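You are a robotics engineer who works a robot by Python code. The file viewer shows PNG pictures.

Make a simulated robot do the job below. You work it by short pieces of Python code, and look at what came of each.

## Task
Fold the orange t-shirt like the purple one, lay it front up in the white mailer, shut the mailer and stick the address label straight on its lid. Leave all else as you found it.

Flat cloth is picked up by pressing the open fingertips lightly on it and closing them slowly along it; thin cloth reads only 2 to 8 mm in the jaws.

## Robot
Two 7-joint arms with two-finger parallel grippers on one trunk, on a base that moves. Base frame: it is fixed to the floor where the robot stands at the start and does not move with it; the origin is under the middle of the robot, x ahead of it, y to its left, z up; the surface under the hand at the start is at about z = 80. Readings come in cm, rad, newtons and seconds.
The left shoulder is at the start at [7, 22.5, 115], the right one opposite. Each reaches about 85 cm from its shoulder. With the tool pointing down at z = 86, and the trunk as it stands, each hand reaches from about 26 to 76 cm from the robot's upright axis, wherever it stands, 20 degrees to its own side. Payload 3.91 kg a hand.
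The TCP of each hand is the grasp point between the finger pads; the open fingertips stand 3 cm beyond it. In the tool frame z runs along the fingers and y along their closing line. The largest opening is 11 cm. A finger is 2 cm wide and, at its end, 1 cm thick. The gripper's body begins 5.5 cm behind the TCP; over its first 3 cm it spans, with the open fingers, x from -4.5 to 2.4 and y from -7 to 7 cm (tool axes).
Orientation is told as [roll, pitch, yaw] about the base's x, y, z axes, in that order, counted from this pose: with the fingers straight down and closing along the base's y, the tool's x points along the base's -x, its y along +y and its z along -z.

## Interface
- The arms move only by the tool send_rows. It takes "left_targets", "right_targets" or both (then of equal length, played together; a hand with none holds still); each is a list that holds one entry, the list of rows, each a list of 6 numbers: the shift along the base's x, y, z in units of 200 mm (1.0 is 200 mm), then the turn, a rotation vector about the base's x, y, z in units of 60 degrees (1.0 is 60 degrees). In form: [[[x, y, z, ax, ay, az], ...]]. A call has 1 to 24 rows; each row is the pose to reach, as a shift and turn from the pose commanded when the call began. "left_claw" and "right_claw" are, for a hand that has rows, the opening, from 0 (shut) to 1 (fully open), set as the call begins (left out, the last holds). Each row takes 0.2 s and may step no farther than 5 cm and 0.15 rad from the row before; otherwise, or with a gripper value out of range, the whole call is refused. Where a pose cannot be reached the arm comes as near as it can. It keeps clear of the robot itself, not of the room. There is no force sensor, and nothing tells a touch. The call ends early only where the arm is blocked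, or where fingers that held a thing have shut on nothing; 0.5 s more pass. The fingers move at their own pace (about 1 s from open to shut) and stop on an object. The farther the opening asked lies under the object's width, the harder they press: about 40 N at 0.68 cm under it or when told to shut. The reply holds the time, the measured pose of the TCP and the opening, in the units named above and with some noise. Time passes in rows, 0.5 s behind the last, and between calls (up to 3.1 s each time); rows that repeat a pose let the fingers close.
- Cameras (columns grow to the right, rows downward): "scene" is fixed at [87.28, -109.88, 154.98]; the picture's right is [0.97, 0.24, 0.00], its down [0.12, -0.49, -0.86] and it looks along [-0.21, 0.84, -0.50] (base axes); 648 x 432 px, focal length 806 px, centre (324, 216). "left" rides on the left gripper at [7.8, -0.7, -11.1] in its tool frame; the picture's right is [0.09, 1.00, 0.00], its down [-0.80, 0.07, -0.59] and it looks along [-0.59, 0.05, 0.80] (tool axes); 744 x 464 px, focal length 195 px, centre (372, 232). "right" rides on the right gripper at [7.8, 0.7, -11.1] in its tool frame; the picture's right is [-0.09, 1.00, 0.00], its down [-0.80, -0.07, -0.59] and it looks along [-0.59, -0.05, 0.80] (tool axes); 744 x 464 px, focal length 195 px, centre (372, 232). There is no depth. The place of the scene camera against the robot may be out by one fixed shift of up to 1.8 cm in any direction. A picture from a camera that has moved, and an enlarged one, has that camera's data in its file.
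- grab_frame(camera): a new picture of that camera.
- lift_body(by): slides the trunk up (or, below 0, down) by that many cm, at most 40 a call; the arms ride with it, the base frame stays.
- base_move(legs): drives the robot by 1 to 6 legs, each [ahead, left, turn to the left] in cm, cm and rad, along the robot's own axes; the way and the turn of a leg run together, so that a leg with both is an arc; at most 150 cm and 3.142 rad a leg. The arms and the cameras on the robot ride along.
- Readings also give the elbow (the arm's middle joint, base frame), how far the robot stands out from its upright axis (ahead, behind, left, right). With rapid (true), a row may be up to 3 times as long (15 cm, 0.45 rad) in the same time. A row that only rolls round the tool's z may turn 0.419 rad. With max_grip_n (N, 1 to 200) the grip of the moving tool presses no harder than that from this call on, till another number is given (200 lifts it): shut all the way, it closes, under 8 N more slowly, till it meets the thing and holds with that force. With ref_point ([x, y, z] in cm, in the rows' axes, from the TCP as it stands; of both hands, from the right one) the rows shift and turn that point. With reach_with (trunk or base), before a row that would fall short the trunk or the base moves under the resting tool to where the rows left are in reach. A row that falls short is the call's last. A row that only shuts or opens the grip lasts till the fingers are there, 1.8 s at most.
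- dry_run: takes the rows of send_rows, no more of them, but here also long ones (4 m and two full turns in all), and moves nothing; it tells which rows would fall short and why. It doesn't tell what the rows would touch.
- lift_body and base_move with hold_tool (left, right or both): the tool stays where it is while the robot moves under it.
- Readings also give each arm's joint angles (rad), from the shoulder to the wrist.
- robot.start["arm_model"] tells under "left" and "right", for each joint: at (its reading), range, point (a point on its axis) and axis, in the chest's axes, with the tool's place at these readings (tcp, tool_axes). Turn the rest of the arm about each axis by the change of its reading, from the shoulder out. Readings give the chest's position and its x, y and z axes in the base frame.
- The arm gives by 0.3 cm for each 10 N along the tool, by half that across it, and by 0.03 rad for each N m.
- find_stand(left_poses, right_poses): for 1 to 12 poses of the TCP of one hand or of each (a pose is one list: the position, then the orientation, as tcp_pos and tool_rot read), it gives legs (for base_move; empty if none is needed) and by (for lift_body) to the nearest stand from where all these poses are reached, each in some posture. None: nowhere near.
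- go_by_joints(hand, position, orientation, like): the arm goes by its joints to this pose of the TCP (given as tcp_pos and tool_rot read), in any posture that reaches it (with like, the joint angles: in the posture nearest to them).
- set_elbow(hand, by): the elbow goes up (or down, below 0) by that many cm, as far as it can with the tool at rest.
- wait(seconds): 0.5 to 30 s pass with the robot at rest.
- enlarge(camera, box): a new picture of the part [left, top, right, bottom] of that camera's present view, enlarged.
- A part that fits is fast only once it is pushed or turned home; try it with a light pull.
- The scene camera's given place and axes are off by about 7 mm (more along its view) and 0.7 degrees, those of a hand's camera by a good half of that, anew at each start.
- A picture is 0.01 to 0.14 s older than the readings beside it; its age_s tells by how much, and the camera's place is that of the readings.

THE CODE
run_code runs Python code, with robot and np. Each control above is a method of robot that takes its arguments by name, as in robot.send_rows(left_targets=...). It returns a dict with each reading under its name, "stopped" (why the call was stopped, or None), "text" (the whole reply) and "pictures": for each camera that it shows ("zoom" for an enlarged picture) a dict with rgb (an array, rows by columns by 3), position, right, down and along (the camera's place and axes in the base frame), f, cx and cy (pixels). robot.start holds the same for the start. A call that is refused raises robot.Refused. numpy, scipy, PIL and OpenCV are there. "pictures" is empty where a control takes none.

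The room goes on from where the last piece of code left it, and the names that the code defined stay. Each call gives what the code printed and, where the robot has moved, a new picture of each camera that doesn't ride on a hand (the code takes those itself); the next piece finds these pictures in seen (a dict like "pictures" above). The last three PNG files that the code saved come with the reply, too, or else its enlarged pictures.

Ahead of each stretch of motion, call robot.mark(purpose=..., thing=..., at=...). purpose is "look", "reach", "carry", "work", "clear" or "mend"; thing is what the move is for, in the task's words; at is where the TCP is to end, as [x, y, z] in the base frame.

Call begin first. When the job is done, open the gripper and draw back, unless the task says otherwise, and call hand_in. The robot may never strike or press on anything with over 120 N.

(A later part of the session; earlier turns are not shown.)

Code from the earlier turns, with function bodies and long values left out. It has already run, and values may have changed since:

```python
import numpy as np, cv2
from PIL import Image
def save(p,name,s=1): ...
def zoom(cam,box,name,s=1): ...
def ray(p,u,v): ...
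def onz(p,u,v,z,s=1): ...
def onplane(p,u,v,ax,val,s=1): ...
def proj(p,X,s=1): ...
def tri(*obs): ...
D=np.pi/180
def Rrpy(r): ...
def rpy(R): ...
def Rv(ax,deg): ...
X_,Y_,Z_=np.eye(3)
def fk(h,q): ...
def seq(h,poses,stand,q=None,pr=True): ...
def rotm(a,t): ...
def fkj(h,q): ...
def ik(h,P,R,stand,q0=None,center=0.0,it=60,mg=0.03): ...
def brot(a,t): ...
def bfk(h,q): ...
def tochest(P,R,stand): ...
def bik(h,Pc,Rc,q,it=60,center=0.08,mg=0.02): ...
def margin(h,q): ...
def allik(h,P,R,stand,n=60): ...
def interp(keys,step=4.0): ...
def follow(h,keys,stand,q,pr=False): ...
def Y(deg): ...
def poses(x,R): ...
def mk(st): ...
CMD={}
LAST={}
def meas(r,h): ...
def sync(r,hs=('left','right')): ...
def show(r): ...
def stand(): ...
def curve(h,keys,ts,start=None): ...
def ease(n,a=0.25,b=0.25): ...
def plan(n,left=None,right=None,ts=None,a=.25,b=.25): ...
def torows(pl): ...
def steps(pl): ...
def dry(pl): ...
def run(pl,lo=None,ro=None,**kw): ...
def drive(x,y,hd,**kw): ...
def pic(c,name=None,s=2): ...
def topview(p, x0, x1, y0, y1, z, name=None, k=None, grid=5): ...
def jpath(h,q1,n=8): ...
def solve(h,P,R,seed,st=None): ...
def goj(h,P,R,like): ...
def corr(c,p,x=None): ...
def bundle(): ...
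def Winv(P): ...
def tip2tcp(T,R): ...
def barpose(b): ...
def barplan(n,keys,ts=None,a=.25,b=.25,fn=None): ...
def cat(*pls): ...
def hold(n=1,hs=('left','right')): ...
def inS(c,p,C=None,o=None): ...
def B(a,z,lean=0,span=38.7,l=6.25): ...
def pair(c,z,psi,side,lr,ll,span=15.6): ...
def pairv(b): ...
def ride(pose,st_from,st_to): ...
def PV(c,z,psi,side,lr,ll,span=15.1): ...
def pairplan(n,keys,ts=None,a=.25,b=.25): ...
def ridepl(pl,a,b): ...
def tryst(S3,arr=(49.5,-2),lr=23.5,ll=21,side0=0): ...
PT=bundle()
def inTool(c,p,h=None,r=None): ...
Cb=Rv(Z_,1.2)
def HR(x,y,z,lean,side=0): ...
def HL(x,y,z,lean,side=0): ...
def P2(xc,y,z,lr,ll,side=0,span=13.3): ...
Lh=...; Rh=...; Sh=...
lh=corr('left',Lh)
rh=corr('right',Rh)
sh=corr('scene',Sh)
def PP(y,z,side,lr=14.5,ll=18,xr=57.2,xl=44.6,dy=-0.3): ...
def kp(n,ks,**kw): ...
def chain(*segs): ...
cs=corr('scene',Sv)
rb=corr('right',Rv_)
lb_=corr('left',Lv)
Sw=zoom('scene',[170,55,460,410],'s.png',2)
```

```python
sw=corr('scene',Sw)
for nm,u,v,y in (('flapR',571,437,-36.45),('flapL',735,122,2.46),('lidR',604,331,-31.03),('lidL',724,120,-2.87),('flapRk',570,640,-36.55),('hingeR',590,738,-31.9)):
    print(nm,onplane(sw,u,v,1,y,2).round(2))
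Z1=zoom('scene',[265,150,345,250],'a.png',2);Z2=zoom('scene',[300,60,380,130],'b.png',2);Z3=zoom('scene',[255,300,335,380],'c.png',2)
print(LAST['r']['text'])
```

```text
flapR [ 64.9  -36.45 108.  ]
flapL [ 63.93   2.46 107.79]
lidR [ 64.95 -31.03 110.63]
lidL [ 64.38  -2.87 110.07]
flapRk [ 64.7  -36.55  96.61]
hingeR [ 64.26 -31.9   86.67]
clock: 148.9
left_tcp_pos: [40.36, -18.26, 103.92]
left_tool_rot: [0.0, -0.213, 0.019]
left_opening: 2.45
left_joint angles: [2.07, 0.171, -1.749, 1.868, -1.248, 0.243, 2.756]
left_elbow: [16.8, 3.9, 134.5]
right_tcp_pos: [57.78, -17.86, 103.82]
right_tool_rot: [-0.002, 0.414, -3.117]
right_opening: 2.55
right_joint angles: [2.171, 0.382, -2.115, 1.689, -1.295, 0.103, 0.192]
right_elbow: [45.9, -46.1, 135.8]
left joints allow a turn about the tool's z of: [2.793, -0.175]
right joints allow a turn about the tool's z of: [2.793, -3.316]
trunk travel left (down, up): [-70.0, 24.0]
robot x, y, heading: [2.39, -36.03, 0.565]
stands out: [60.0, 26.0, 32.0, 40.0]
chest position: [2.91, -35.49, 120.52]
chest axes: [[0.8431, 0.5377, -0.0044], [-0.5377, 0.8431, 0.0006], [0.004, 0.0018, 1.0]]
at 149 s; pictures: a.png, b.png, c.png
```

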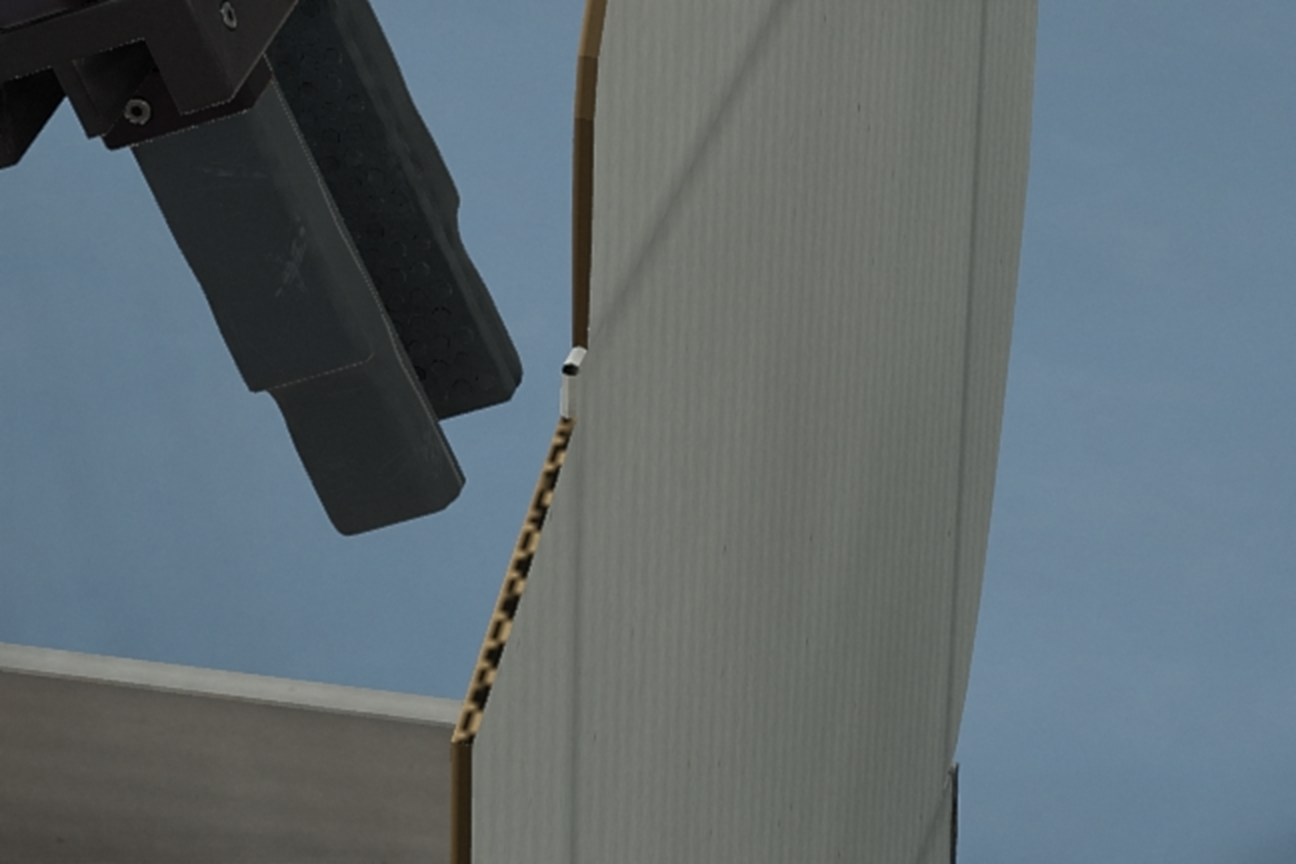

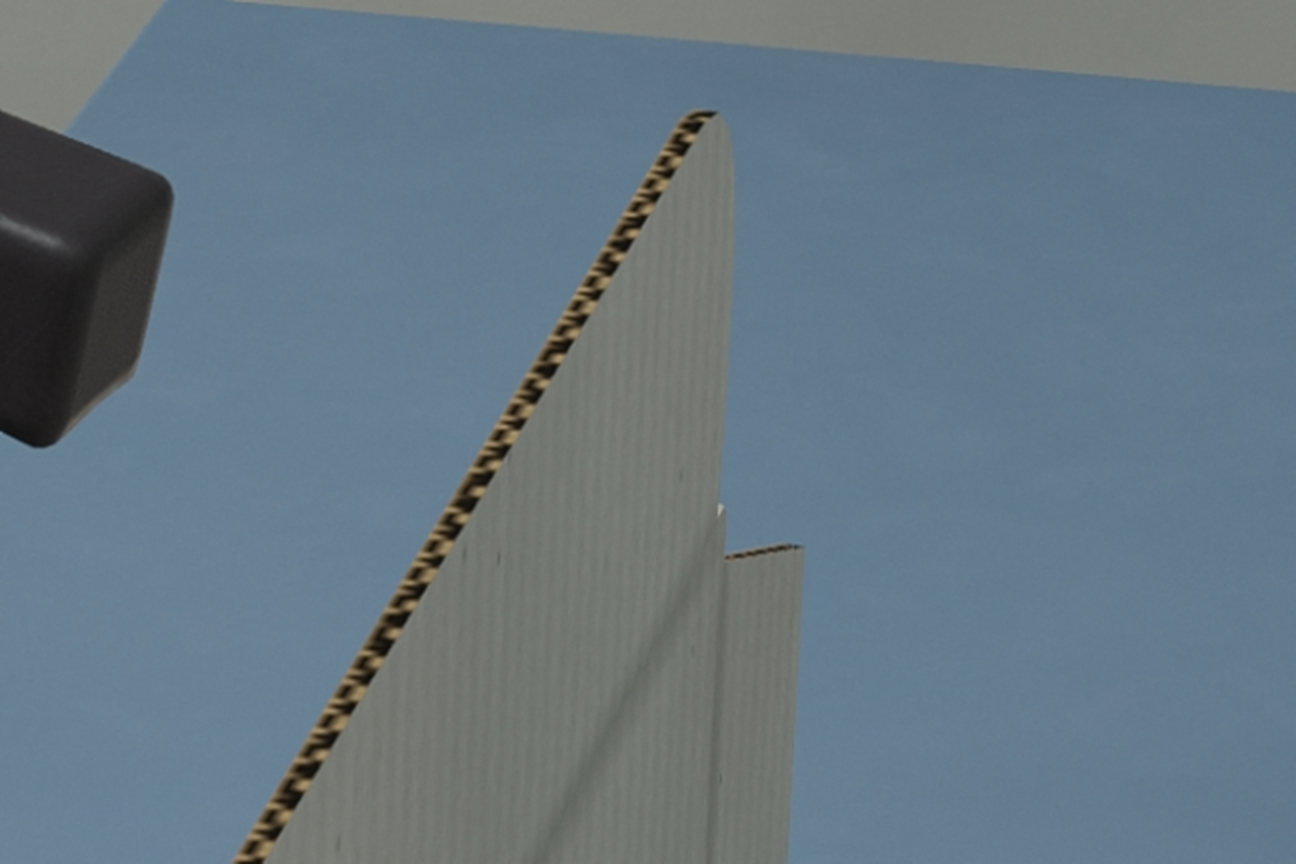

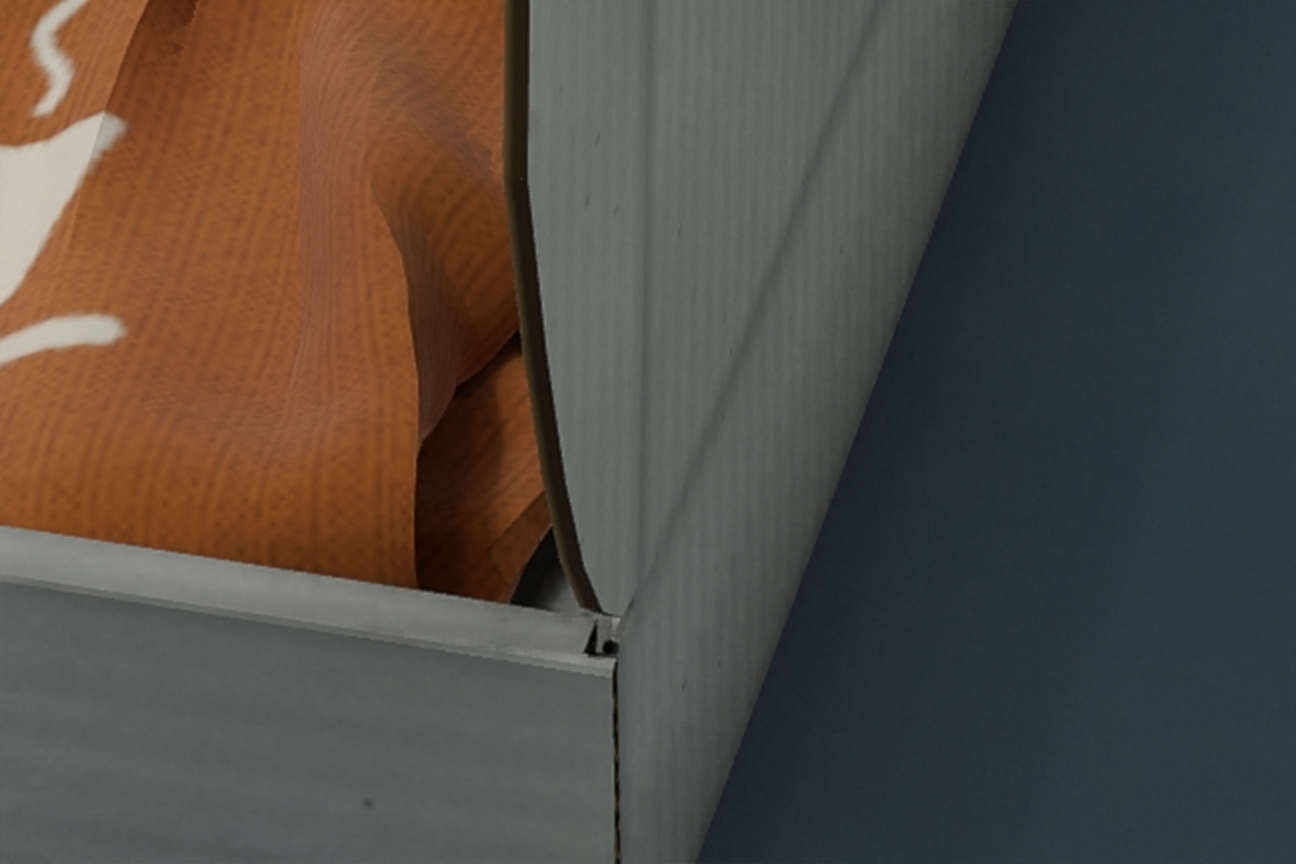

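```python
H0=np.array([64.05,-17.0,86.6]);HW=14.1;LL=23.9
def lidf(al):
    a=al*D;return Cb@np.array([-np.cos(a),0,np.sin(a)]),Cb@np.array([-np.sin(a),0,-np.cos(a)]),Cb@np.array([0,1.,0])
def dust(sg,phi,al=91.6,w=1.9,s=17.5,lam=40,back=0,off=0):
    es,en,ey=lidf(al);f=phi*D;l=lam*D
    ew=sg*ey*np.cos(f)+en*np.sin(f);et=-sg*ey*np.sin(f)+en*np.cos(f)
    z=-(np.sin(l)*ew+np.cos(l)*es);x=-np.cos(l)*ew+np.sin(l)*es
    R=np.array([x,np.cross(z,x),z]).T
    T=H0+s*es+sg*HW*ey+w*ew-back*z+off*et
    return tip2tcp(T,R)
ql=np.array(LAST['r']['left_joint angles']);qr=np.array(LAST['r']['right_joint angles'])
st0=stand()
for zc in (120.5,126):
  for bx in (6,10):
    st1=(bx,-17.9,1.2,zc)
    print('---',st1)
    for h,sg,q in (('left',1,ql),('right',-1,qr)):
        rp=dust(sg,12,back=11,off=4)
        r0=ride(rp,st1,st0);r0=(r0[0]-np.array([0,0,zc-st0[3]]),r0[1])
        w1=follow(h,[CMD[h],r0],st0,q)
        w2=follow(h,[rp,dust(sg,0,back=7)]+[dust(sg,p) for p in (0,30,60,90,118)]+[dust(sg,100,back=8)],st1,w1[2],pr=(zc==120.5 and bx==10))
        print(h,r0[0].round(1),w1,w2)
```

```text
--- (6, -17.9, 1.2, 120.5)
left [ 34.2  12.1 115. ] (22.82, 0.02, array([ 2.31,  0.84, -1.98,  1.09, -1.45,  0.95,  2.98])) (22.93, 0.02, array([ 0.81,  0.52, -0.85,  2.19,  1.16, -1.99,  2.98]))
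right [ 59.9 -28.3 115. ] (0.0, 0.34, array([ 2.32,  1.04, -2.11,  1.6 , -1.1 ,  0.86, -2.13])) (0.0, 0.08, array([ 2.49,  0.52, -2.08,  2.12, -1.24, -0.  ,  0.11]))
--- (10, -17.9, 1.2, 120.5)
left [ 58.2   6.8 115. ] [26.55] [ 1.74  1.04 -1.14  1.   -1.45  0.54  2.98] [ 32.  30. 124.]
left [ 64.3   5.4 111.8] [16.22] [ 2.18  0.72 -1.97  1.07 -1.45  1.    2.98] [ 36.  24. 134.]
left [ 64.2   0.9 106.4] [22.11] [ 1.64  0.72 -1.09  0.97 -1.45  0.4   2.98] [ 40.  24. 123.]
left [ 62.3   0.4 106.4] [5.79] [ 0.51 -0.34  0.2   2.04  0.41 -1.99  1.7 ] [32. -5. 97.]
left [ 61.   -1.  106.5] [0.] [ 0.35 -0.23 -0.01  2.19  0.26 -1.97  2.43] [29. -2. 94.]
left [ 60.5  -3.  106.5] [0.59] [ 0.7   0.52 -0.83  2.18  1.09 -1.99  2.98] [ 35.  19. 101.]
left [ 61.   -4.8 106.5] [8.82] [ 1.    0.59 -1.23  2.01  1.45 -1.99  2.98] [ 39.  20. 107.]
left [ 55.7  -4.6 112.8] [6.75] [ 0.74  0.61 -0.85  2.35  1.21 -1.99  2.98] [ 34.  21. 103.]
left [ 30.8  10.  115. ] (22.89, 0.02, array([ 1.49,  1.12, -1.05,  1.05, -1.45,  0.67,  2.98])) (23.62, 0.02, array([ 0.74,  0.61, -0.85,  2.35,  1.21, -1.99,  2.98]))
right [ 59.2 -41.  115. ] [0.] [ 2.32  1.17 -2.01  1.75 -1.19  0.8  -2.11] [ 28. -67. 129.]
right [ 65.2 -39.4 111.8] [0.] [ 2.19  0.87 -2.13  1.42 -1.1   0.99 -2.38] [ 35. -62. 132.]
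right [ 65.  -34.9 106.4] [0.] [ 2.03  0.88 -2.04  1.52 -0.95  0.84 -2.24] [ 37. -62. 129.]
right [ 63.1 -34.4 106.4] [0.] [ 1.99  1.13 -1.87  1.9  -0.9   0.36 -1.67] [ 32. -66. 126.]
right [ 61.6 -33.1 106.5] [0.] [ 1.99  1.11 -1.81  2.14 -1.   -0.09 -1.04] [ 32. -66. 126.]
right [ 61.1 -31.2 106.5] [0.] [ 2.09  0.76 -1.87  2.16 -1.29 -0.31 -0.21] [ 38. -59. 132.]
right [ 61.5 -29.4 106.5] [0.] [ 2.29  0.3  -2.1   1.97 -1.37 -0.07  0.46] [ 40. -47. 139.]
right [ 56.2 -29.7 112.8] [0.] [ 2.58  0.52 -2.07  2.26 -1.24  0.04  0.22] [ 33. -53. 143.]
right [ 56.4 -30.4 115. ] (0.0, 0.3, array([ 2.35,  1.17, -2.05,  1.76, -1.17,  0.81, -2.1 ])) (0.0, 0.09, array([ 2.58,  0.52, -2.07,  2.26, -1.24,  0.04,  0.22]))
--- (6, -17.9, 1.2, 126)
left [ 34.2  12.1 109.5] (19.8, 0.02, array([ 1.58,  0.93, -1.27,  0.81, -1.45,  0.66,  2.98])) (60.97, 0.02, array([ 1.23, -0.38, -1.62,  0.05, -1.45,  1.99,  2.98]))
right [ 59.9 -28.3 109.5] (0.0, 0.34, array([ 2.2 ,  1.09, -2.1 ,  1.65, -1.02,  0.77, -2.14])) (0.0, 0.07, array([ 2.33,  0.51, -2.09,  2.14, -1.24, -0.17,  0.15]))
--- (10, -17.9, 1.2, 126)
left [ 30.8  10.  109.5] (26.4, 0.02, array([ 0.59,  1.01, -0.08,  1.3 , -1.45,  0.34,  2.98])) (22.91, 0.02, array([ 0.84,  0.69, -1.1 ,  2.31,  1.43, -1.99,  2.98]))
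right [ 56.4 -30.4 109.5] (0.0, 0.34, array([ 2.23,  1.22, -2.06,  1.81, -1.08,  0.72, -2.12])) (0.0, 0.07, array([ 2.43,  0.5 , -2.11,  2.29, -1.23, -0.13,  0.29]))
at 149 s; pictures: none, as the robot has not moved
```

```python
def hboxes(o):
    B={}
    for s_,n in ((1,'+'),(-1,'-')):
        a,b=sorted((s_*o/2,s_*(o/2+1)));B['tip'+n]=((-1,a,0),(1,b,3))
        a,b=sorted((s_*o/2,s_*(o/2+1.6)));B['fin'+n]=((-1.2,a,-5.5),(1.2,b,0))
    B['hous']=((-2.4,-7,-11.5),(2.4,7,-5.5));B['motor']=((-5.6,-3,-11.5),(0,3,-5.5));B['cam']=((3,-2.6,-14.8),(10.4,2.6,-10));B['wrist']=((-5,-5,-28),(5,5,-11.5))
    return B
def clear(pose,pts,o,skip=()):
    Q=(pts-pose[0])@pose[1];out={}
    for n,(lo,hi) in hboxes(o).items():
        if n[:3] in skip: continue
        lo=np.array(lo);hi=np.array(hi);d=np.maximum(lo-Q,Q-hi)
        sd=np.linalg.norm(np.maximum(d,0),axis=1)+np.minimum(d.max(1),0);out[n]=sd.min()
    n=min(out,key=out.get);return round(float(out[n]),1),n
def lidpts(al=91.6,pl_=0,pr_=0,pt_=0,parts='ldt'):
    es,en,ey=lidf(al);P=[]
    if 'l' in parts: P+=[H0+s*es+y*ey for s in np.arange(0,LL+.01,LL/24) for y in np.linspace(-HW,HW,29)]
    if 'd' in parts:
        for sg,f in ((1,pl_*D),(-1,pr_*D)):
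            ew=sg*ey*np.cos(f)+en*np.sin(f)
            for w in np.linspace(0,5.4,10):
                P+=[H0+s*es+sg*HW*ey+w*ew for s in np.linspace(.5+10*(w/5.4)**2,23.2-1.7*w/5.4,30)]
    if 't' in parts:
        et=es*np.cos(pt_*D)+en*np.sin(pt_*D)
        P+=[H0+LL*es+t*et+y*ey for t in np.linspace(0,5.9,10) for y in np.linspace(-13.7,13.7,40)]
    return np.array(P)
def boxpts():
    P=[]
    for z in np.linspace(-6.5,0,7):
        P+=[(x,y,z) for x in (-24.35,0) for y in np.linspace(-15.4,15.4,45)]+[(x,y,z) for y in (-15.4,-14.55,14.55,15.4) for x in np.linspace(-24.35,0,35)]
    return H0+np.array(P)@Cb.T
def handpts(pose,o):
    P=[]
    for lo,hi in hboxes(o).values():
        g=np.stack(np.meshgrid(*[np.linspace(a,b,max(2,int((b-a)/1.2)+1)) for a,b in zip(lo,hi)]),-1).reshape(-1,3);P.append(g)
    return pose[0]+np.vstack(P)@pose[1].T
st1=(9,-18.1,1.2,st0[3])
NL=(np.array([49,3,112.]),Cb@Rv(Y_,-25)@Y(165));NR=(np.array([50,-37.5,112.]),Cb@Rv(Y_,-25)@Y(195))
rL=ride(NL,st1,st0);rR=ride(NR,st1,st0);print(rL[0],rR[0])
def mixp(a,b,t,R): return (a[0]*(1-t)+b[0]*t,R)
kL=[(np.array([36,-9,107.5]),Rv(Z_,15)@Rv(Y_,-16)@Y(-65)),(np.array([30,-1,110.5]),Rv(Z_,27)@Rv(Y_,-21)@Y(-135)),rL]
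kR=[mixp(CMD['right'],rR,.33,Rv(Z_,11)@Rv(Y_,-24)@Y(185)),mixp(CMD['right'],rR,.67,Rv(Z_,22)@Rv(Y_,-24.5)@Y(190)),rR]
pl=plan(24,left=kL,right=kR,a=.15,b=.15);steps(pl)
LP=lidpts()
print([ (clear(pl['right'][i],LP,2.5),clear(pl['right'][i],handpts(pl['left'][i],2.5),2.5)[0]) for i in range(0,24,3)])
for h,sg,q,k,N in (('left',1,ql,kL,NL),('right',-1,qr,kR,NR)):
    w1=follow(h,[CMD[h]]+k,st0,q,pr=True)
    w2=follow(h,[N,dust(sg,20,back=11,off=1.5),dust(sg,0,back=7)]+[dust(sg,p) for p in (0,30,60,90,118)]+[dust(sg,100,back=8)],st1,w1[2],pr=True)
    print(h,w1,w2)
for p in (0,60,90,100,110,115,120):
    print(p,clear(dust(1,p),lidpts(parts='lt'),.8),clear(dust(1,p),handpts(dust(-1,p),.8),.8))
```

```text
[ 25.69   2.73 112.  ] [ 47.51 -31.41 112.  ]
 step left 1.66 0.135
 step right 0.94 0.038
[((1.8, 'cam'), 1.4), ((3.4, 'cam'), 1.6), ((5.3, 'cam'), 5.8), ((7.2, 'cam'), 10.4), ((9.1, 'cam'), 15.2), ((11.1, 'tip+'), 19.0), ((12.4, 'tip+'), 22.3), ((13.8, 'tip+'), 25.1)]
left [ 40.4 -18.2 103.9] [0.] [ 2.15  0.15 -1.85  1.86 -1.14  0.31  2.77] [ 16.   3. 137.]
left [ 36.   -9.  107.5] [0.] [ 2.4   0.43 -2.02  2.09 -1.06  0.34  1.8 ] [  7.   6. 141.]
left [ 30.   -1.  110.5] [0.] [ 2.58  0.73 -2.11  2.28 -1.18  0.31  0.61] [ -3.  10. 140.]
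left [ 25.7   2.7 112. ] [0.] [ 2.66  0.96 -2.1   2.39 -1.33  0.26 -0.47] [ -8.  12. 137.]
left [ 49.   3. 112.] [0.] [ 2.62  0.97 -2.06  2.38 -1.35  0.26 -0.47] [ 25.  29. 136.]
left [ 59.2   6.7 115. ] [0.] [ 2.32  1.16 -2.02  1.77 -1.11  0.71 -1.93] [ 26.  32. 129.]
left [ 64.3   5.4 111.8] [0.] [ 2.19  0.83 -2.16  1.38 -1.06  1.01 -2.36] [ 33.  26. 132.]
left [ 64.2   0.9 106.4] [0.] [ 2.03  0.84 -2.06  1.48 -0.93  0.86 -2.23] [ 35.  26. 129.]
left [ 62.3   0.4 106.4] [0.] [ 1.98  1.09 -1.88  1.87 -0.89  0.36 -1.66] [ 30.  31. 126.]
left [ 61.   -1.  106.5] [0.] [ 1.99  1.07 -1.81  2.1  -0.99 -0.09 -1.03] [ 30.  30. 127.]
left [ 60.5  -3.  106.5] [0.] [ 2.08  0.73 -1.87  2.11 -1.28 -0.31 -0.22] [ 36.  24. 132.]
left [ 61.   -4.8 106.5] [0.] [ 2.27  0.28 -2.1   1.92 -1.37 -0.07  0.44] [ 38.  12. 139.]
left [ 55.7  -4.6 112.8] [0.] [ 2.56  0.5  -2.08  2.21 -1.24  0.04  0.21] [ 31.  18. 143.]
left (0.0, 0.13, array([ 2.66,  0.96, -2.1 ,  2.39, -1.33,  0.26, -0.47])) (0.0, 0.09, array([ 2.56,  0.5 , -2.08,  2.21, -1.24,  0.04,  0.21]))
right [ 57.8 -17.8 103.8] [0.] [ 2.22  0.32 -2.22  1.67 -1.2   0.17  0.21] [ 45. -45. 137.]
right [ 54.4 -22.3 106.5] [0.] [ 2.37  0.51 -2.21  1.95 -1.2   0.15  0.04] [ 44. -52. 139.]
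right [ 50.9 -26.9 109.3] [0.] [ 2.52  0.72 -2.18  2.2  -1.23  0.17 -0.2 ] [ 42. -59. 139.]
right [ 47.5 -31.4 112. ] [0.] [ 2.66  0.96 -2.11  2.38 -1.32  0.26 -0.48] [ 41. -66. 137.]
right [ 50.  -37.5 112. ] [0.] [ 2.62  0.98 -2.06  2.38 -1.35  0.25 -0.48] [ 27. -64. 136.]
right [ 60.2 -40.9 115. ] [0.] [ 2.32  1.17 -2.02  1.76 -1.11  0.71 -1.94] [ 27. -67. 129.]
right [ 65.2 -39.4 111.8] [0.] [ 2.19  0.84 -2.16  1.37 -1.07  1.02 -2.37] [ 35. -61. 132.]
right [ 65.  -34.9 106.4] [0.] [ 2.03  0.85 -2.06  1.48 -0.93  0.86 -2.25] [ 36. -61. 129.]
right [ 63.1 -34.4 106.4] [0.] [ 1.98  1.1  -1.88  1.86 -0.89  0.36 -1.67] [ 31. -66. 126.]
right [ 61.6 -33.1 106.5] [0.] [ 1.98  1.08 -1.81  2.11 -0.99 -0.09 -1.05] [ 32. -66. 127.]
right [ 61.1 -31.2 106.5] [0.] [ 2.08  0.75 -1.87  2.12 -1.28 -0.31 -0.23] [ 37. -59. 131.]
right [ 61.5 -29.4 106.5] [0.] [ 2.27  0.29 -2.1   1.93 -1.38 -0.08  0.43] [ 40. -47. 139.]
right [ 56.2 -29.7 112.8] [0.] [ 2.55  0.51 -2.08  2.22 -1.24  0.03  0.2 ] [ 32. -53. 143.]
right (0.0, 0.13, array([ 2.66,  0.96, -2.11,  2.38, -1.32,  0.26, -0.48])) (0.0, 0.09, array([ 2.55,  0.51, -2.08,  2.22, -1.24,  0.03,  0.2 ]))
0 (1.2, 'tip-') (30.5, 'tip-')
60 (1.2, 'tip+') (21.6, 'hous')
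90 (1.2, 'tip+') (14.2, 'hous')
100 (1.0, 'tip+') (9.4, 'wrist')
110 (0.7, 'tip+') (1.3, 'wrist')
115 (0.6, 'tip+') (-1.0, 'wrist')
120 (0.4, 'tip+') (-2.7, 'wrist')
at 149 s; pictures: none, as the robot has not moved
```

```python
def tuck(phi,al=91.6,y=-7,t=1.5,lam=0,cam=1,back=0,off=0,sg=-1):
    es,en,ey=lidf(al);f=phi*D;l=lam*D
    et=es*np.cos(f)+en*np.sin(f);nn=-es*np.sin(f)+en*np.cos(f)
    z=-(np.cos(l)*et+np.sin(l)*sg*ey);x=cam*(np.sin(l)*et-np.cos(l)*sg*ey)
    R=np.array([x,np.cross(z,x),z]).T
    return tip2tcp(H0+LL*es+y*ey+t*et-back*z+off*nn,R)
qr1=np.array([2.55,0.51,-2.08,2.22,-1.24,0.03,0.2])
for bx in (0,5,9):
  for zc in (112,120.5):
    st=(bx,-18,1.2,zc)
    wd=follow('right',[dust(-1,0,back=7,lam=35)]+[dust(-1,p,lam=35) for p in (0,30,60,90,112)],st,[2.19,0.84,-2.16,1.37,-1.07,1.02,-2.37])
    print(st,'dust',wd[:2])
    for cam in (1,-1):
      for lam in (0,30,45):
        ks=[dust(-1,100,back=8,lam=35),tuck(20,back=9,lam=lam,cam=cam,off=3),tuck(0,back=6,lam=lam,cam=cam)]+[tuck(p,lam=lam,cam=cam) for p in (0,30,60,90,125)]
        print('   ',cam,lam,follow('right',ks,st,qr1))
```

```text
(0, -18, 1.2, 112) dust (0.0, 0.07)
    1 0 (11.86, 0.02, array([ 2.02,  0.17, -2.4 ,  1.78, -0.86, -1.86, -1.47]))
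    1 30 (9.14, 0.02, array([ 2.1 ,  0.65, -2.55,  1.82,  0.81, -0.52, -2.98]))
    1 45 (6.51, 0.02, array([ 1.79,  0.6 , -2.55,  1.32,  1.3 ,  0.09, -2.98]))
    -1 0 (9.86, 0.02, array([ 2.02,  0.17, -2.4 ,  1.78, -0.85, -1.86,  1.67]))
    -1 30 (0.75, 0.02, array([ 1.48,  0.83, -2.03,  1.78,  1.06, -0.2 , -0.62]))
    -1 45 (0.0, 0.2, array([ 1.4 ,  0.95, -1.81,  1.74,  0.74,  0.16, -0.54]))
(0, -18, 1.2, 120.5) dust (0.0, 0.12)
    1 0 (11.84, 0.02, array([ 1.8 ,  0.1 , -2.47,  1.63, -0.82, -1.97, -1.41]))
    1 30 (9.24, 0.02, array([ 1.5 ,  0.45, -2.55,  1.1 ,  1.45, -0.17, -2.98]))
    1 45 (6.88, 0.02, array([ 1.46,  0.45, -2.55,  0.97,  1.45,  0.05, -2.98]))
    -1 0 (9.22, 0.02, array([ 1.81,  0.09, -2.47,  1.63, -0.81, -1.97,  1.72]))
    -1 30 (0.0, 0.11, array([ 1.19,  0.75, -1.91,  1.62,  1.13, -0.04, -0.68]))
    -1 45 (0.0, 0.29, array([ 1.18,  0.86, -1.78,  1.59,  0.85,  0.27, -0.61]))
(5, -18, 1.2, 112) dust (0.0, 0.11)
    1 0 (8.22, 0.02, array([ 2.53, -0.38, -2.55,  2.03, -1.45, -0.93, -0.41]))
    1 30 (10.4, 0.02, array([ 2.32,  0.68, -2.55,  2.15,  0.52, -0.87, -2.98]))
    1 45 (8.93, 0.02, array([ 1.83,  0.7 , -2.55,  1.47,  1.31,  0.19, -2.98]))
    -1 0 (11.63, 0.02, array([ 2.59, -0.38, -2.55,  2.12, -1.45, -0.92,  2.98]))
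    -1 30 (0.0, 0.08, array([ 1.4 ,  0.92, -1.99,  1.98,  1.07, -0.19, -0.78]))
    -1 45 (0.0, 0.2, array([ 1.42,  1.06, -1.87,  1.94,  0.77,  0.11, -0.62]))
(5, -18, 1.2, 120.5) dust (0.0, 0.11)
    1 0 (11.19, 0.02, array([ 2.33, -0.38, -2.55,  1.95, -1.45, -0.95, -0.46]))
    1 30 (13.06, 0.02, array([ 2.13,  0.58, -2.55,  2.08,  0.56, -0.95, -2.98]))
    1 45 (10.09, 0.02, array([ 1.48,  0.52, -2.55,  1.11,  1.45,  0.14, -2.98]))
    -1 0 (12.33, 0.02, array([ 2.41, -0.38, -2.55,  2.06, -1.45, -0.92,  2.98]))
    -1 30 (0.0, 0.26, array([ 1.15,  0.83, -1.93,  1.81,  1.18, -0.04, -0.82]))
    -1 45 (0.0, 0.27, array([ 1.2 ,  0.97, -1.86,  1.79,  0.9 ,  0.22, -0.7 ]))
(9, -18, 1.2, 112) dust (0.0, 0.11)
    1 0 (8.85, 0.02, array([ 2.61, -0.38, -2.55,  2.17, -1.45, -0.97, -0.33]))
    1 30 (10.87, 0.02, array([ 2.42,  0.69, -2.55,  2.32,  0.42, -1.02, -2.98]))
    1 45 (11.77, 0.02, array([ 2.36,  0.95, -2.55,  2.14,  0.47, -0.23, -2.98]))
    -1 0 (8.85, 0.02, array([ 2.61, -0.38, -2.55,  2.17, -1.45, -0.97,  2.81]))
    -1 30 (0.0, 0.12, array([ 1.37,  0.98, -2.  ,  2.12,  1.11, -0.18, -0.89]))
    -1 45 (0.0, 0.18, array([ 1.43,  1.14, -1.92,  2.08,  0.79,  0.09, -0.7 ]))
(9, -18, 1.2, 120.5) dust (0.0, 0.11)
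    1 0 (11.84, 0.02, array([ 2.41, -0.38, -2.55,  2.1 , -1.45, -0.97, -0.39]))
    1 30 (13.66, 0.02, array([ 2.22,  0.52, -2.55,  2.25,  0.45, -1.18, -2.98]))
    1 45 (12.43, 0.02, array([ 1.48,  0.58, -2.55,  1.22,  1.45,  0.21, -2.98]))
    -1 0 (11.85, 0.02, array([ 2.41, -0.38, -2.55,  2.1 , -1.45, -0.97,  2.76]))
    -1 30 (0.0, 0.16, array([ 1.1 ,  0.89, -1.94,  1.95,  1.21, -0.01, -0.93]))
    -1 45 (0.0, 0.26, array([ 1.19,  1.04, -1.9 ,  1.93,  0.92,  0.21, -0.79]))
at 149 s; pictures: none, as the robot has not moved
```

```python
pl=plan(24,left=kL,right=kR,a=.15,b=.15);d=dry(pl)
if 'every row' in d['text']:
    robot.mark(purpose='reach',thing='side flaps of the white mailer',at=[float(v) for v in dust(-1,0,lam=35)[0]])
    r=run(pl,lo=3,ro=3)
    if not r['stopped']:
        r=drive(8,-18.1,1.2)
        print(stand());Lx=pic('left','l.png');Rx=pic('right','r.png')
```

```text
step left 1.66 0.135
 step right 0.94 0.038
every row is in reach
t 154.1 stopped: None base [2.39, -36.03, 0.565] chest 120.42
  left [ 25.64   2.74 112.03] [  -6.99   24.12 -164.32] open 2.97 dP [-0.05  0.01  0.03] dR [ 0.1  -0.   -0.18] q [ 2.67  0.96 -2.08  2.4  -1.33  0.28 -0.46]
  right [ 47.49 -31.34 112.09] [   6.82   24.12 -131.21] open 3.04 dP [-0.02  0.07  0.09] dR [ 0.06  0.02 -0.02] q [ 2.68  0.98 -2.1   2.4  -1.34  0.28 -0.47]
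t 156.6 stopped: None base [7.87, -17.56, 0.035] chest 120.42
  left [ 47.46   3.68 112.03] [ -6.99  24.12 165.41] open 2.97 dP [0. 0. 0.] dR [0. 0. 0.] q [ 2.67  0.96 -2.08  2.4  -1.33  0.28 -0.45]
  right [ 48.96 -36.78 112.07] [   6.93   24.01 -161.69] open 3.04 dP [0. 0. 0.] dR [0. 0. 0.] q [ 2.68  0.98 -2.1   2.4  -1.34  0.28 -0.47]
(7.87, -17.56, 2.0053522829578814, 120.42)
at 157 s; pictures: scene, l.png, r.png
```

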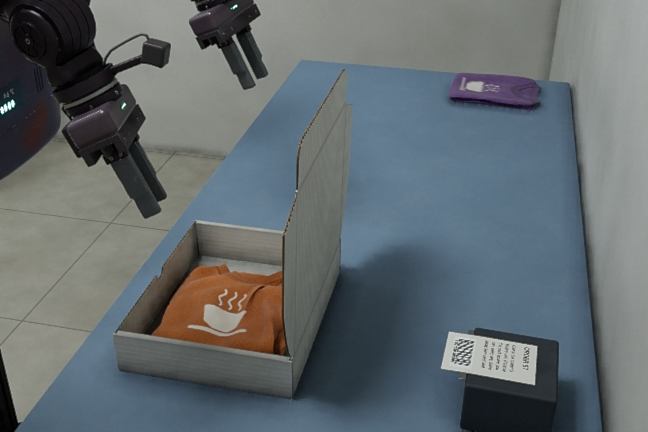

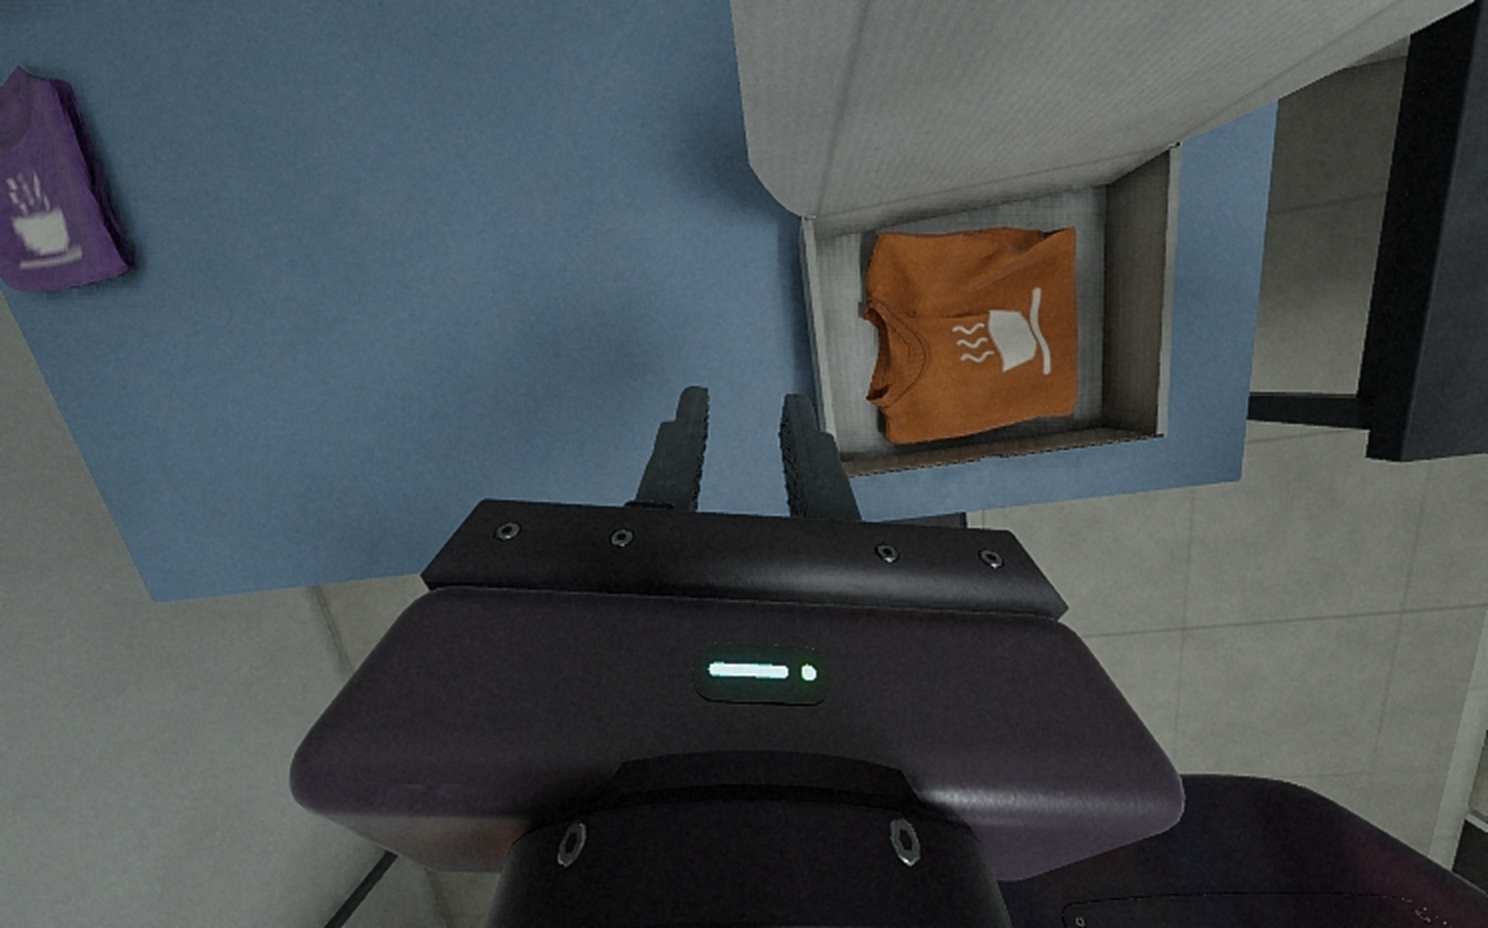

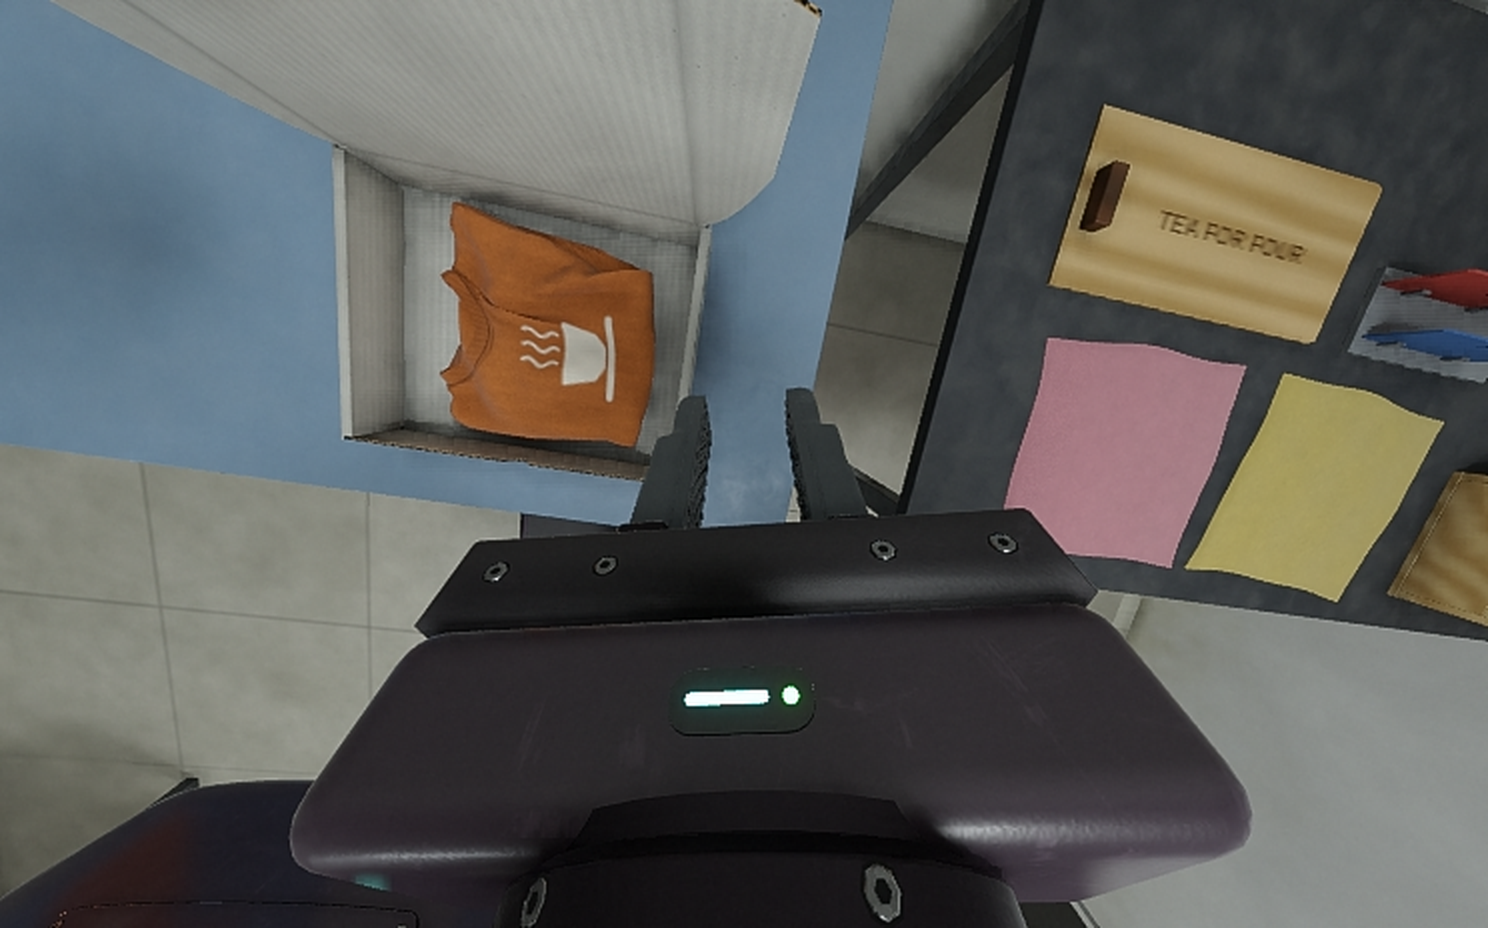

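```python
def pj(p,P):
    d=np.atleast_2d(P)-np.array(p['position']);z=d@np.array(p['along'])
    return np.stack([p['cx']+p['f']*(d@np.array(p['right']))/z,p['cy']+p['f']*(d@np.array(p['down']))/z],1),z
def lidlines(al=91.6,pl_=0,pr_=0,pt_=0):
    es,en,ey=lidf(al);L=[[H0+HW*ey,H0+HW*ey+LL*es,H0-HW*ey+LL*es,H0-HW*ey,H0+HW*ey]]
    for sg,f in ((1,pl_*D),(-1,pr_*D)):
        ew=sg*ey*np.cos(f)+en*np.sin(f);c=H0+sg*HW*ey
        L.append([c+s*es+w*ew for s,w in ((.3,0),(10.4,5.4),(21.4,5.4),(23.2,0))])
    et=es*np.cos(pt_*D)+en*np.sin(pt_*D);c=H0+LL*es
    L.append([c+13.7*ey,c+13.7*ey+5.9*et,c-13.7*ey+5.9*et,c-13.7*ey])
    L.append([H0+Cb@np.array(v) for v in ((.15,15.4,-.05),(-24.35,15.4,-.05),(-24.35,-15.4,-.05),(.15,-15.4,-.05))])
    return L
def over(p,L,name,s=2):
    im=cv2.resize(np.asarray(p['rgb']).astype(np.uint8),None,fx=s,fy=s,interpolation=cv2.INTER_CUBIC)
    for l in L:
        for a,b in zip(l[:-1],l[1:]):
            uv,z=pj(p,np.linspace(a,b,24))
            for (u,v),zz in zip(uv*s,z):
                if zz>1 and abs(u)<5000 and abs(v)<5000: cv2.circle(im,(int(u),int(v)),1,(255,0,0),-1)
    Image.fromarray(im).save(name)
Lx2=zoom('left',[340,0,640,250],'l.png',2);Rx2=zoom('right',[130,0,430,250],'r.png',2)
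over(corr('left',Lx2),lidlines(),'l.png');over(corr('right',Rx2),lidlines(),'r.png')
ta=topview(corr('left',Lx2),37,67,-35,0,81.3,k=21);tb=topview(corr('right',Rx2),37,67,-35,0,81.3,k=21)
Image.fromarray(np.hstack([ta,tb])).save('t.png')
```

```text
at 157 s; pictures: l.png, r.png, t.png
```

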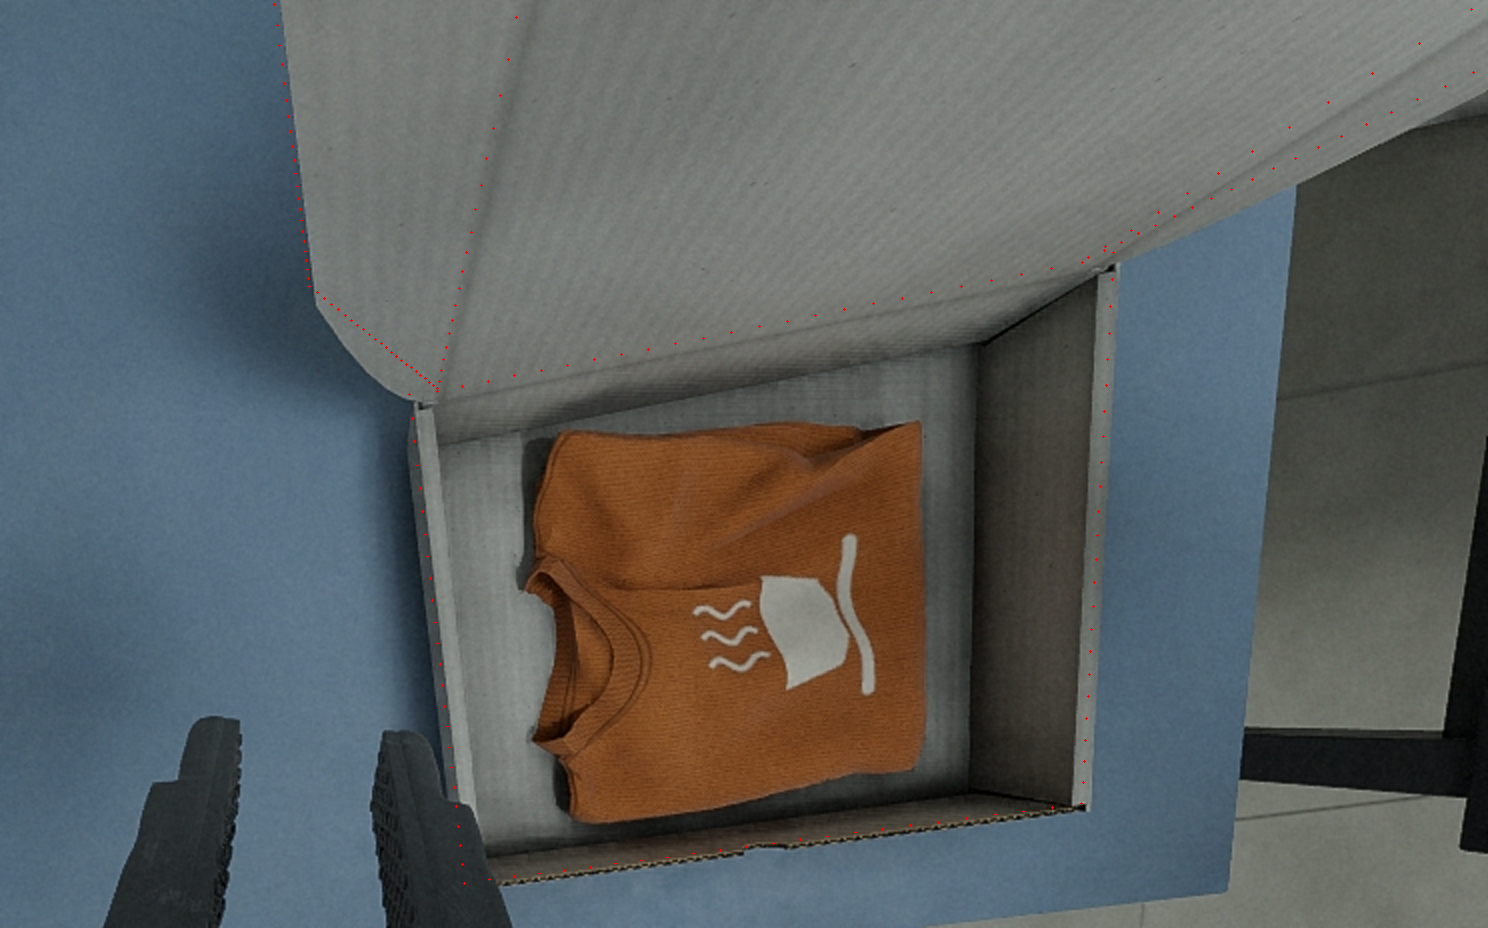

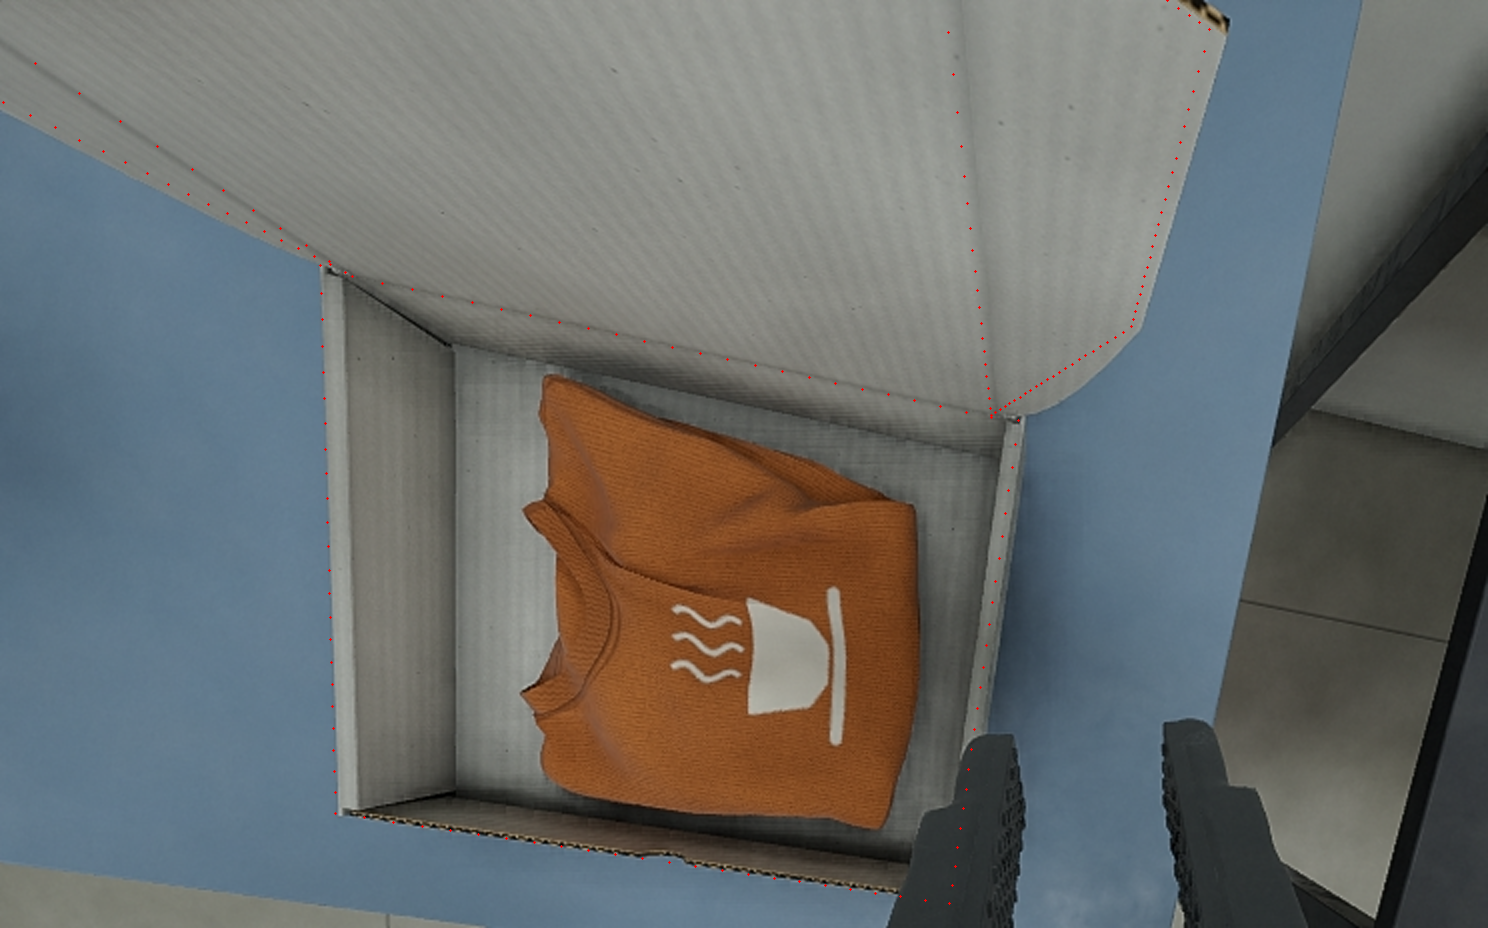

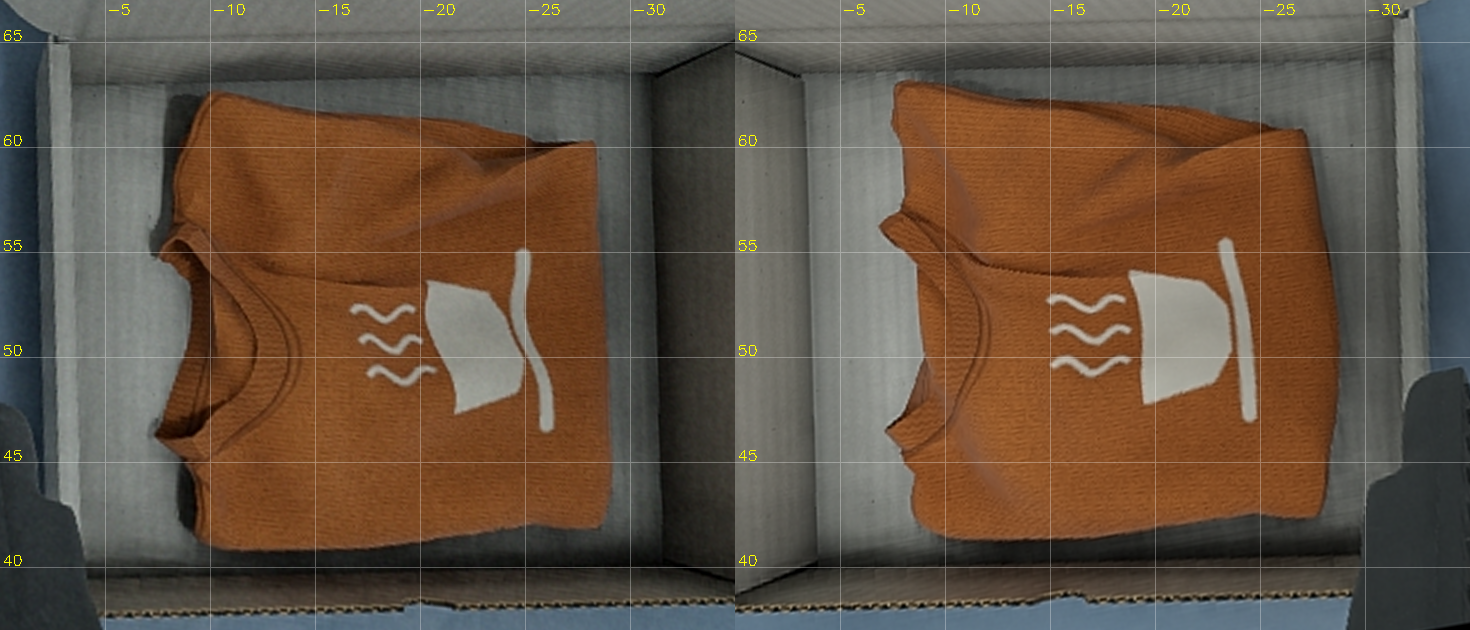

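```python
kw=dict(lam=35,s=16.5)
ks={h:[dust(sg,25,back=12,off=2,**kw),dust(sg,2,back=8,**kw),dust(sg,0,back=4,**kw),dust(sg,0,**kw)] for h,sg in (('left',1),('right',-1))}
pl=plan(22,left=ks['left'],right=ks['right'],a=.2,b=.3)
LP=lidpts()
print([(clear(pl['left'][i],LP,3),clear(pl['right'][i],LP,3)[0]) for i in range(22)])
d=dry(pl)
if 'every row' in d['text'] and min(clear(p,LP,3)[0] for h in pl for p in pl[h])>0.9:
    r=run(pl)
    Ly=pic('left','l.png');Ry=pic('right','r.png');Sy=zoom('scene',[170,55,460,410],'s.png',2)
```

```text
[((14.5, 'tip-'), 13.5), ((14.1, 'tip-'), 13.2), ((13.5, 'tip-'), 12.6), ((12.7, 'tip-'), 12.0), ((11.9, 'tip-'), 11.3), ((11.0, 'tip-'), 10.6), ((10.2, 'tip-'), 9.9), ((9.4, 'tip-'), 9.1), ((8.6, 'tip-'), 8.4), ((7.8, 'tip-'), 7.7), ((7.1, 'tip-'), 7.0), ((6.4, 'tip-'), 6.4), ((5.6, 'tip-'), 5.6), ((4.5, 'tip-'), 4.6), ((3.5, 'tip-'), 3.6), ((2.7, 'tip-'), 2.7), ((1.7, 'tip-'), 1.6), ((1.5, 'tip-'), 1.5), ((1.5, 'tip+'), 1.5), ((1.5, 'tip+'), 1.5), ((1.5, 'tip+'), 1.5), ((1.5, 'tip+'), 1.5)]
 step left 2.53 0.09
 step right 2.51 0.09
every row is in reach
t 161.2 stopped: None base [7.86, -17.56, 0.035] chest 120.42
  left [ 64.25   0.66 105.53] [ 2.01 34.89 92.3 ] open 2.97 dP [ 0.04 -0.07 -0.02] dR [ 0.09  0.05 -0.05] q [ 2.1   0.73 -2.17  1.46 -0.87  0.86 -2.18]
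  right [ 64.98 -34.75 105.5 ] [ -2.01  34.89 -89.78] open 3.04 dP [ 0.03 -0.04 -0.05] dR [-0.09  0.04  0.17] q [ 2.12  0.8  -2.18  1.48 -0.91  0.85 -2.22]
at 161 s; pictures: scene, l.png, r.png, s.png
```

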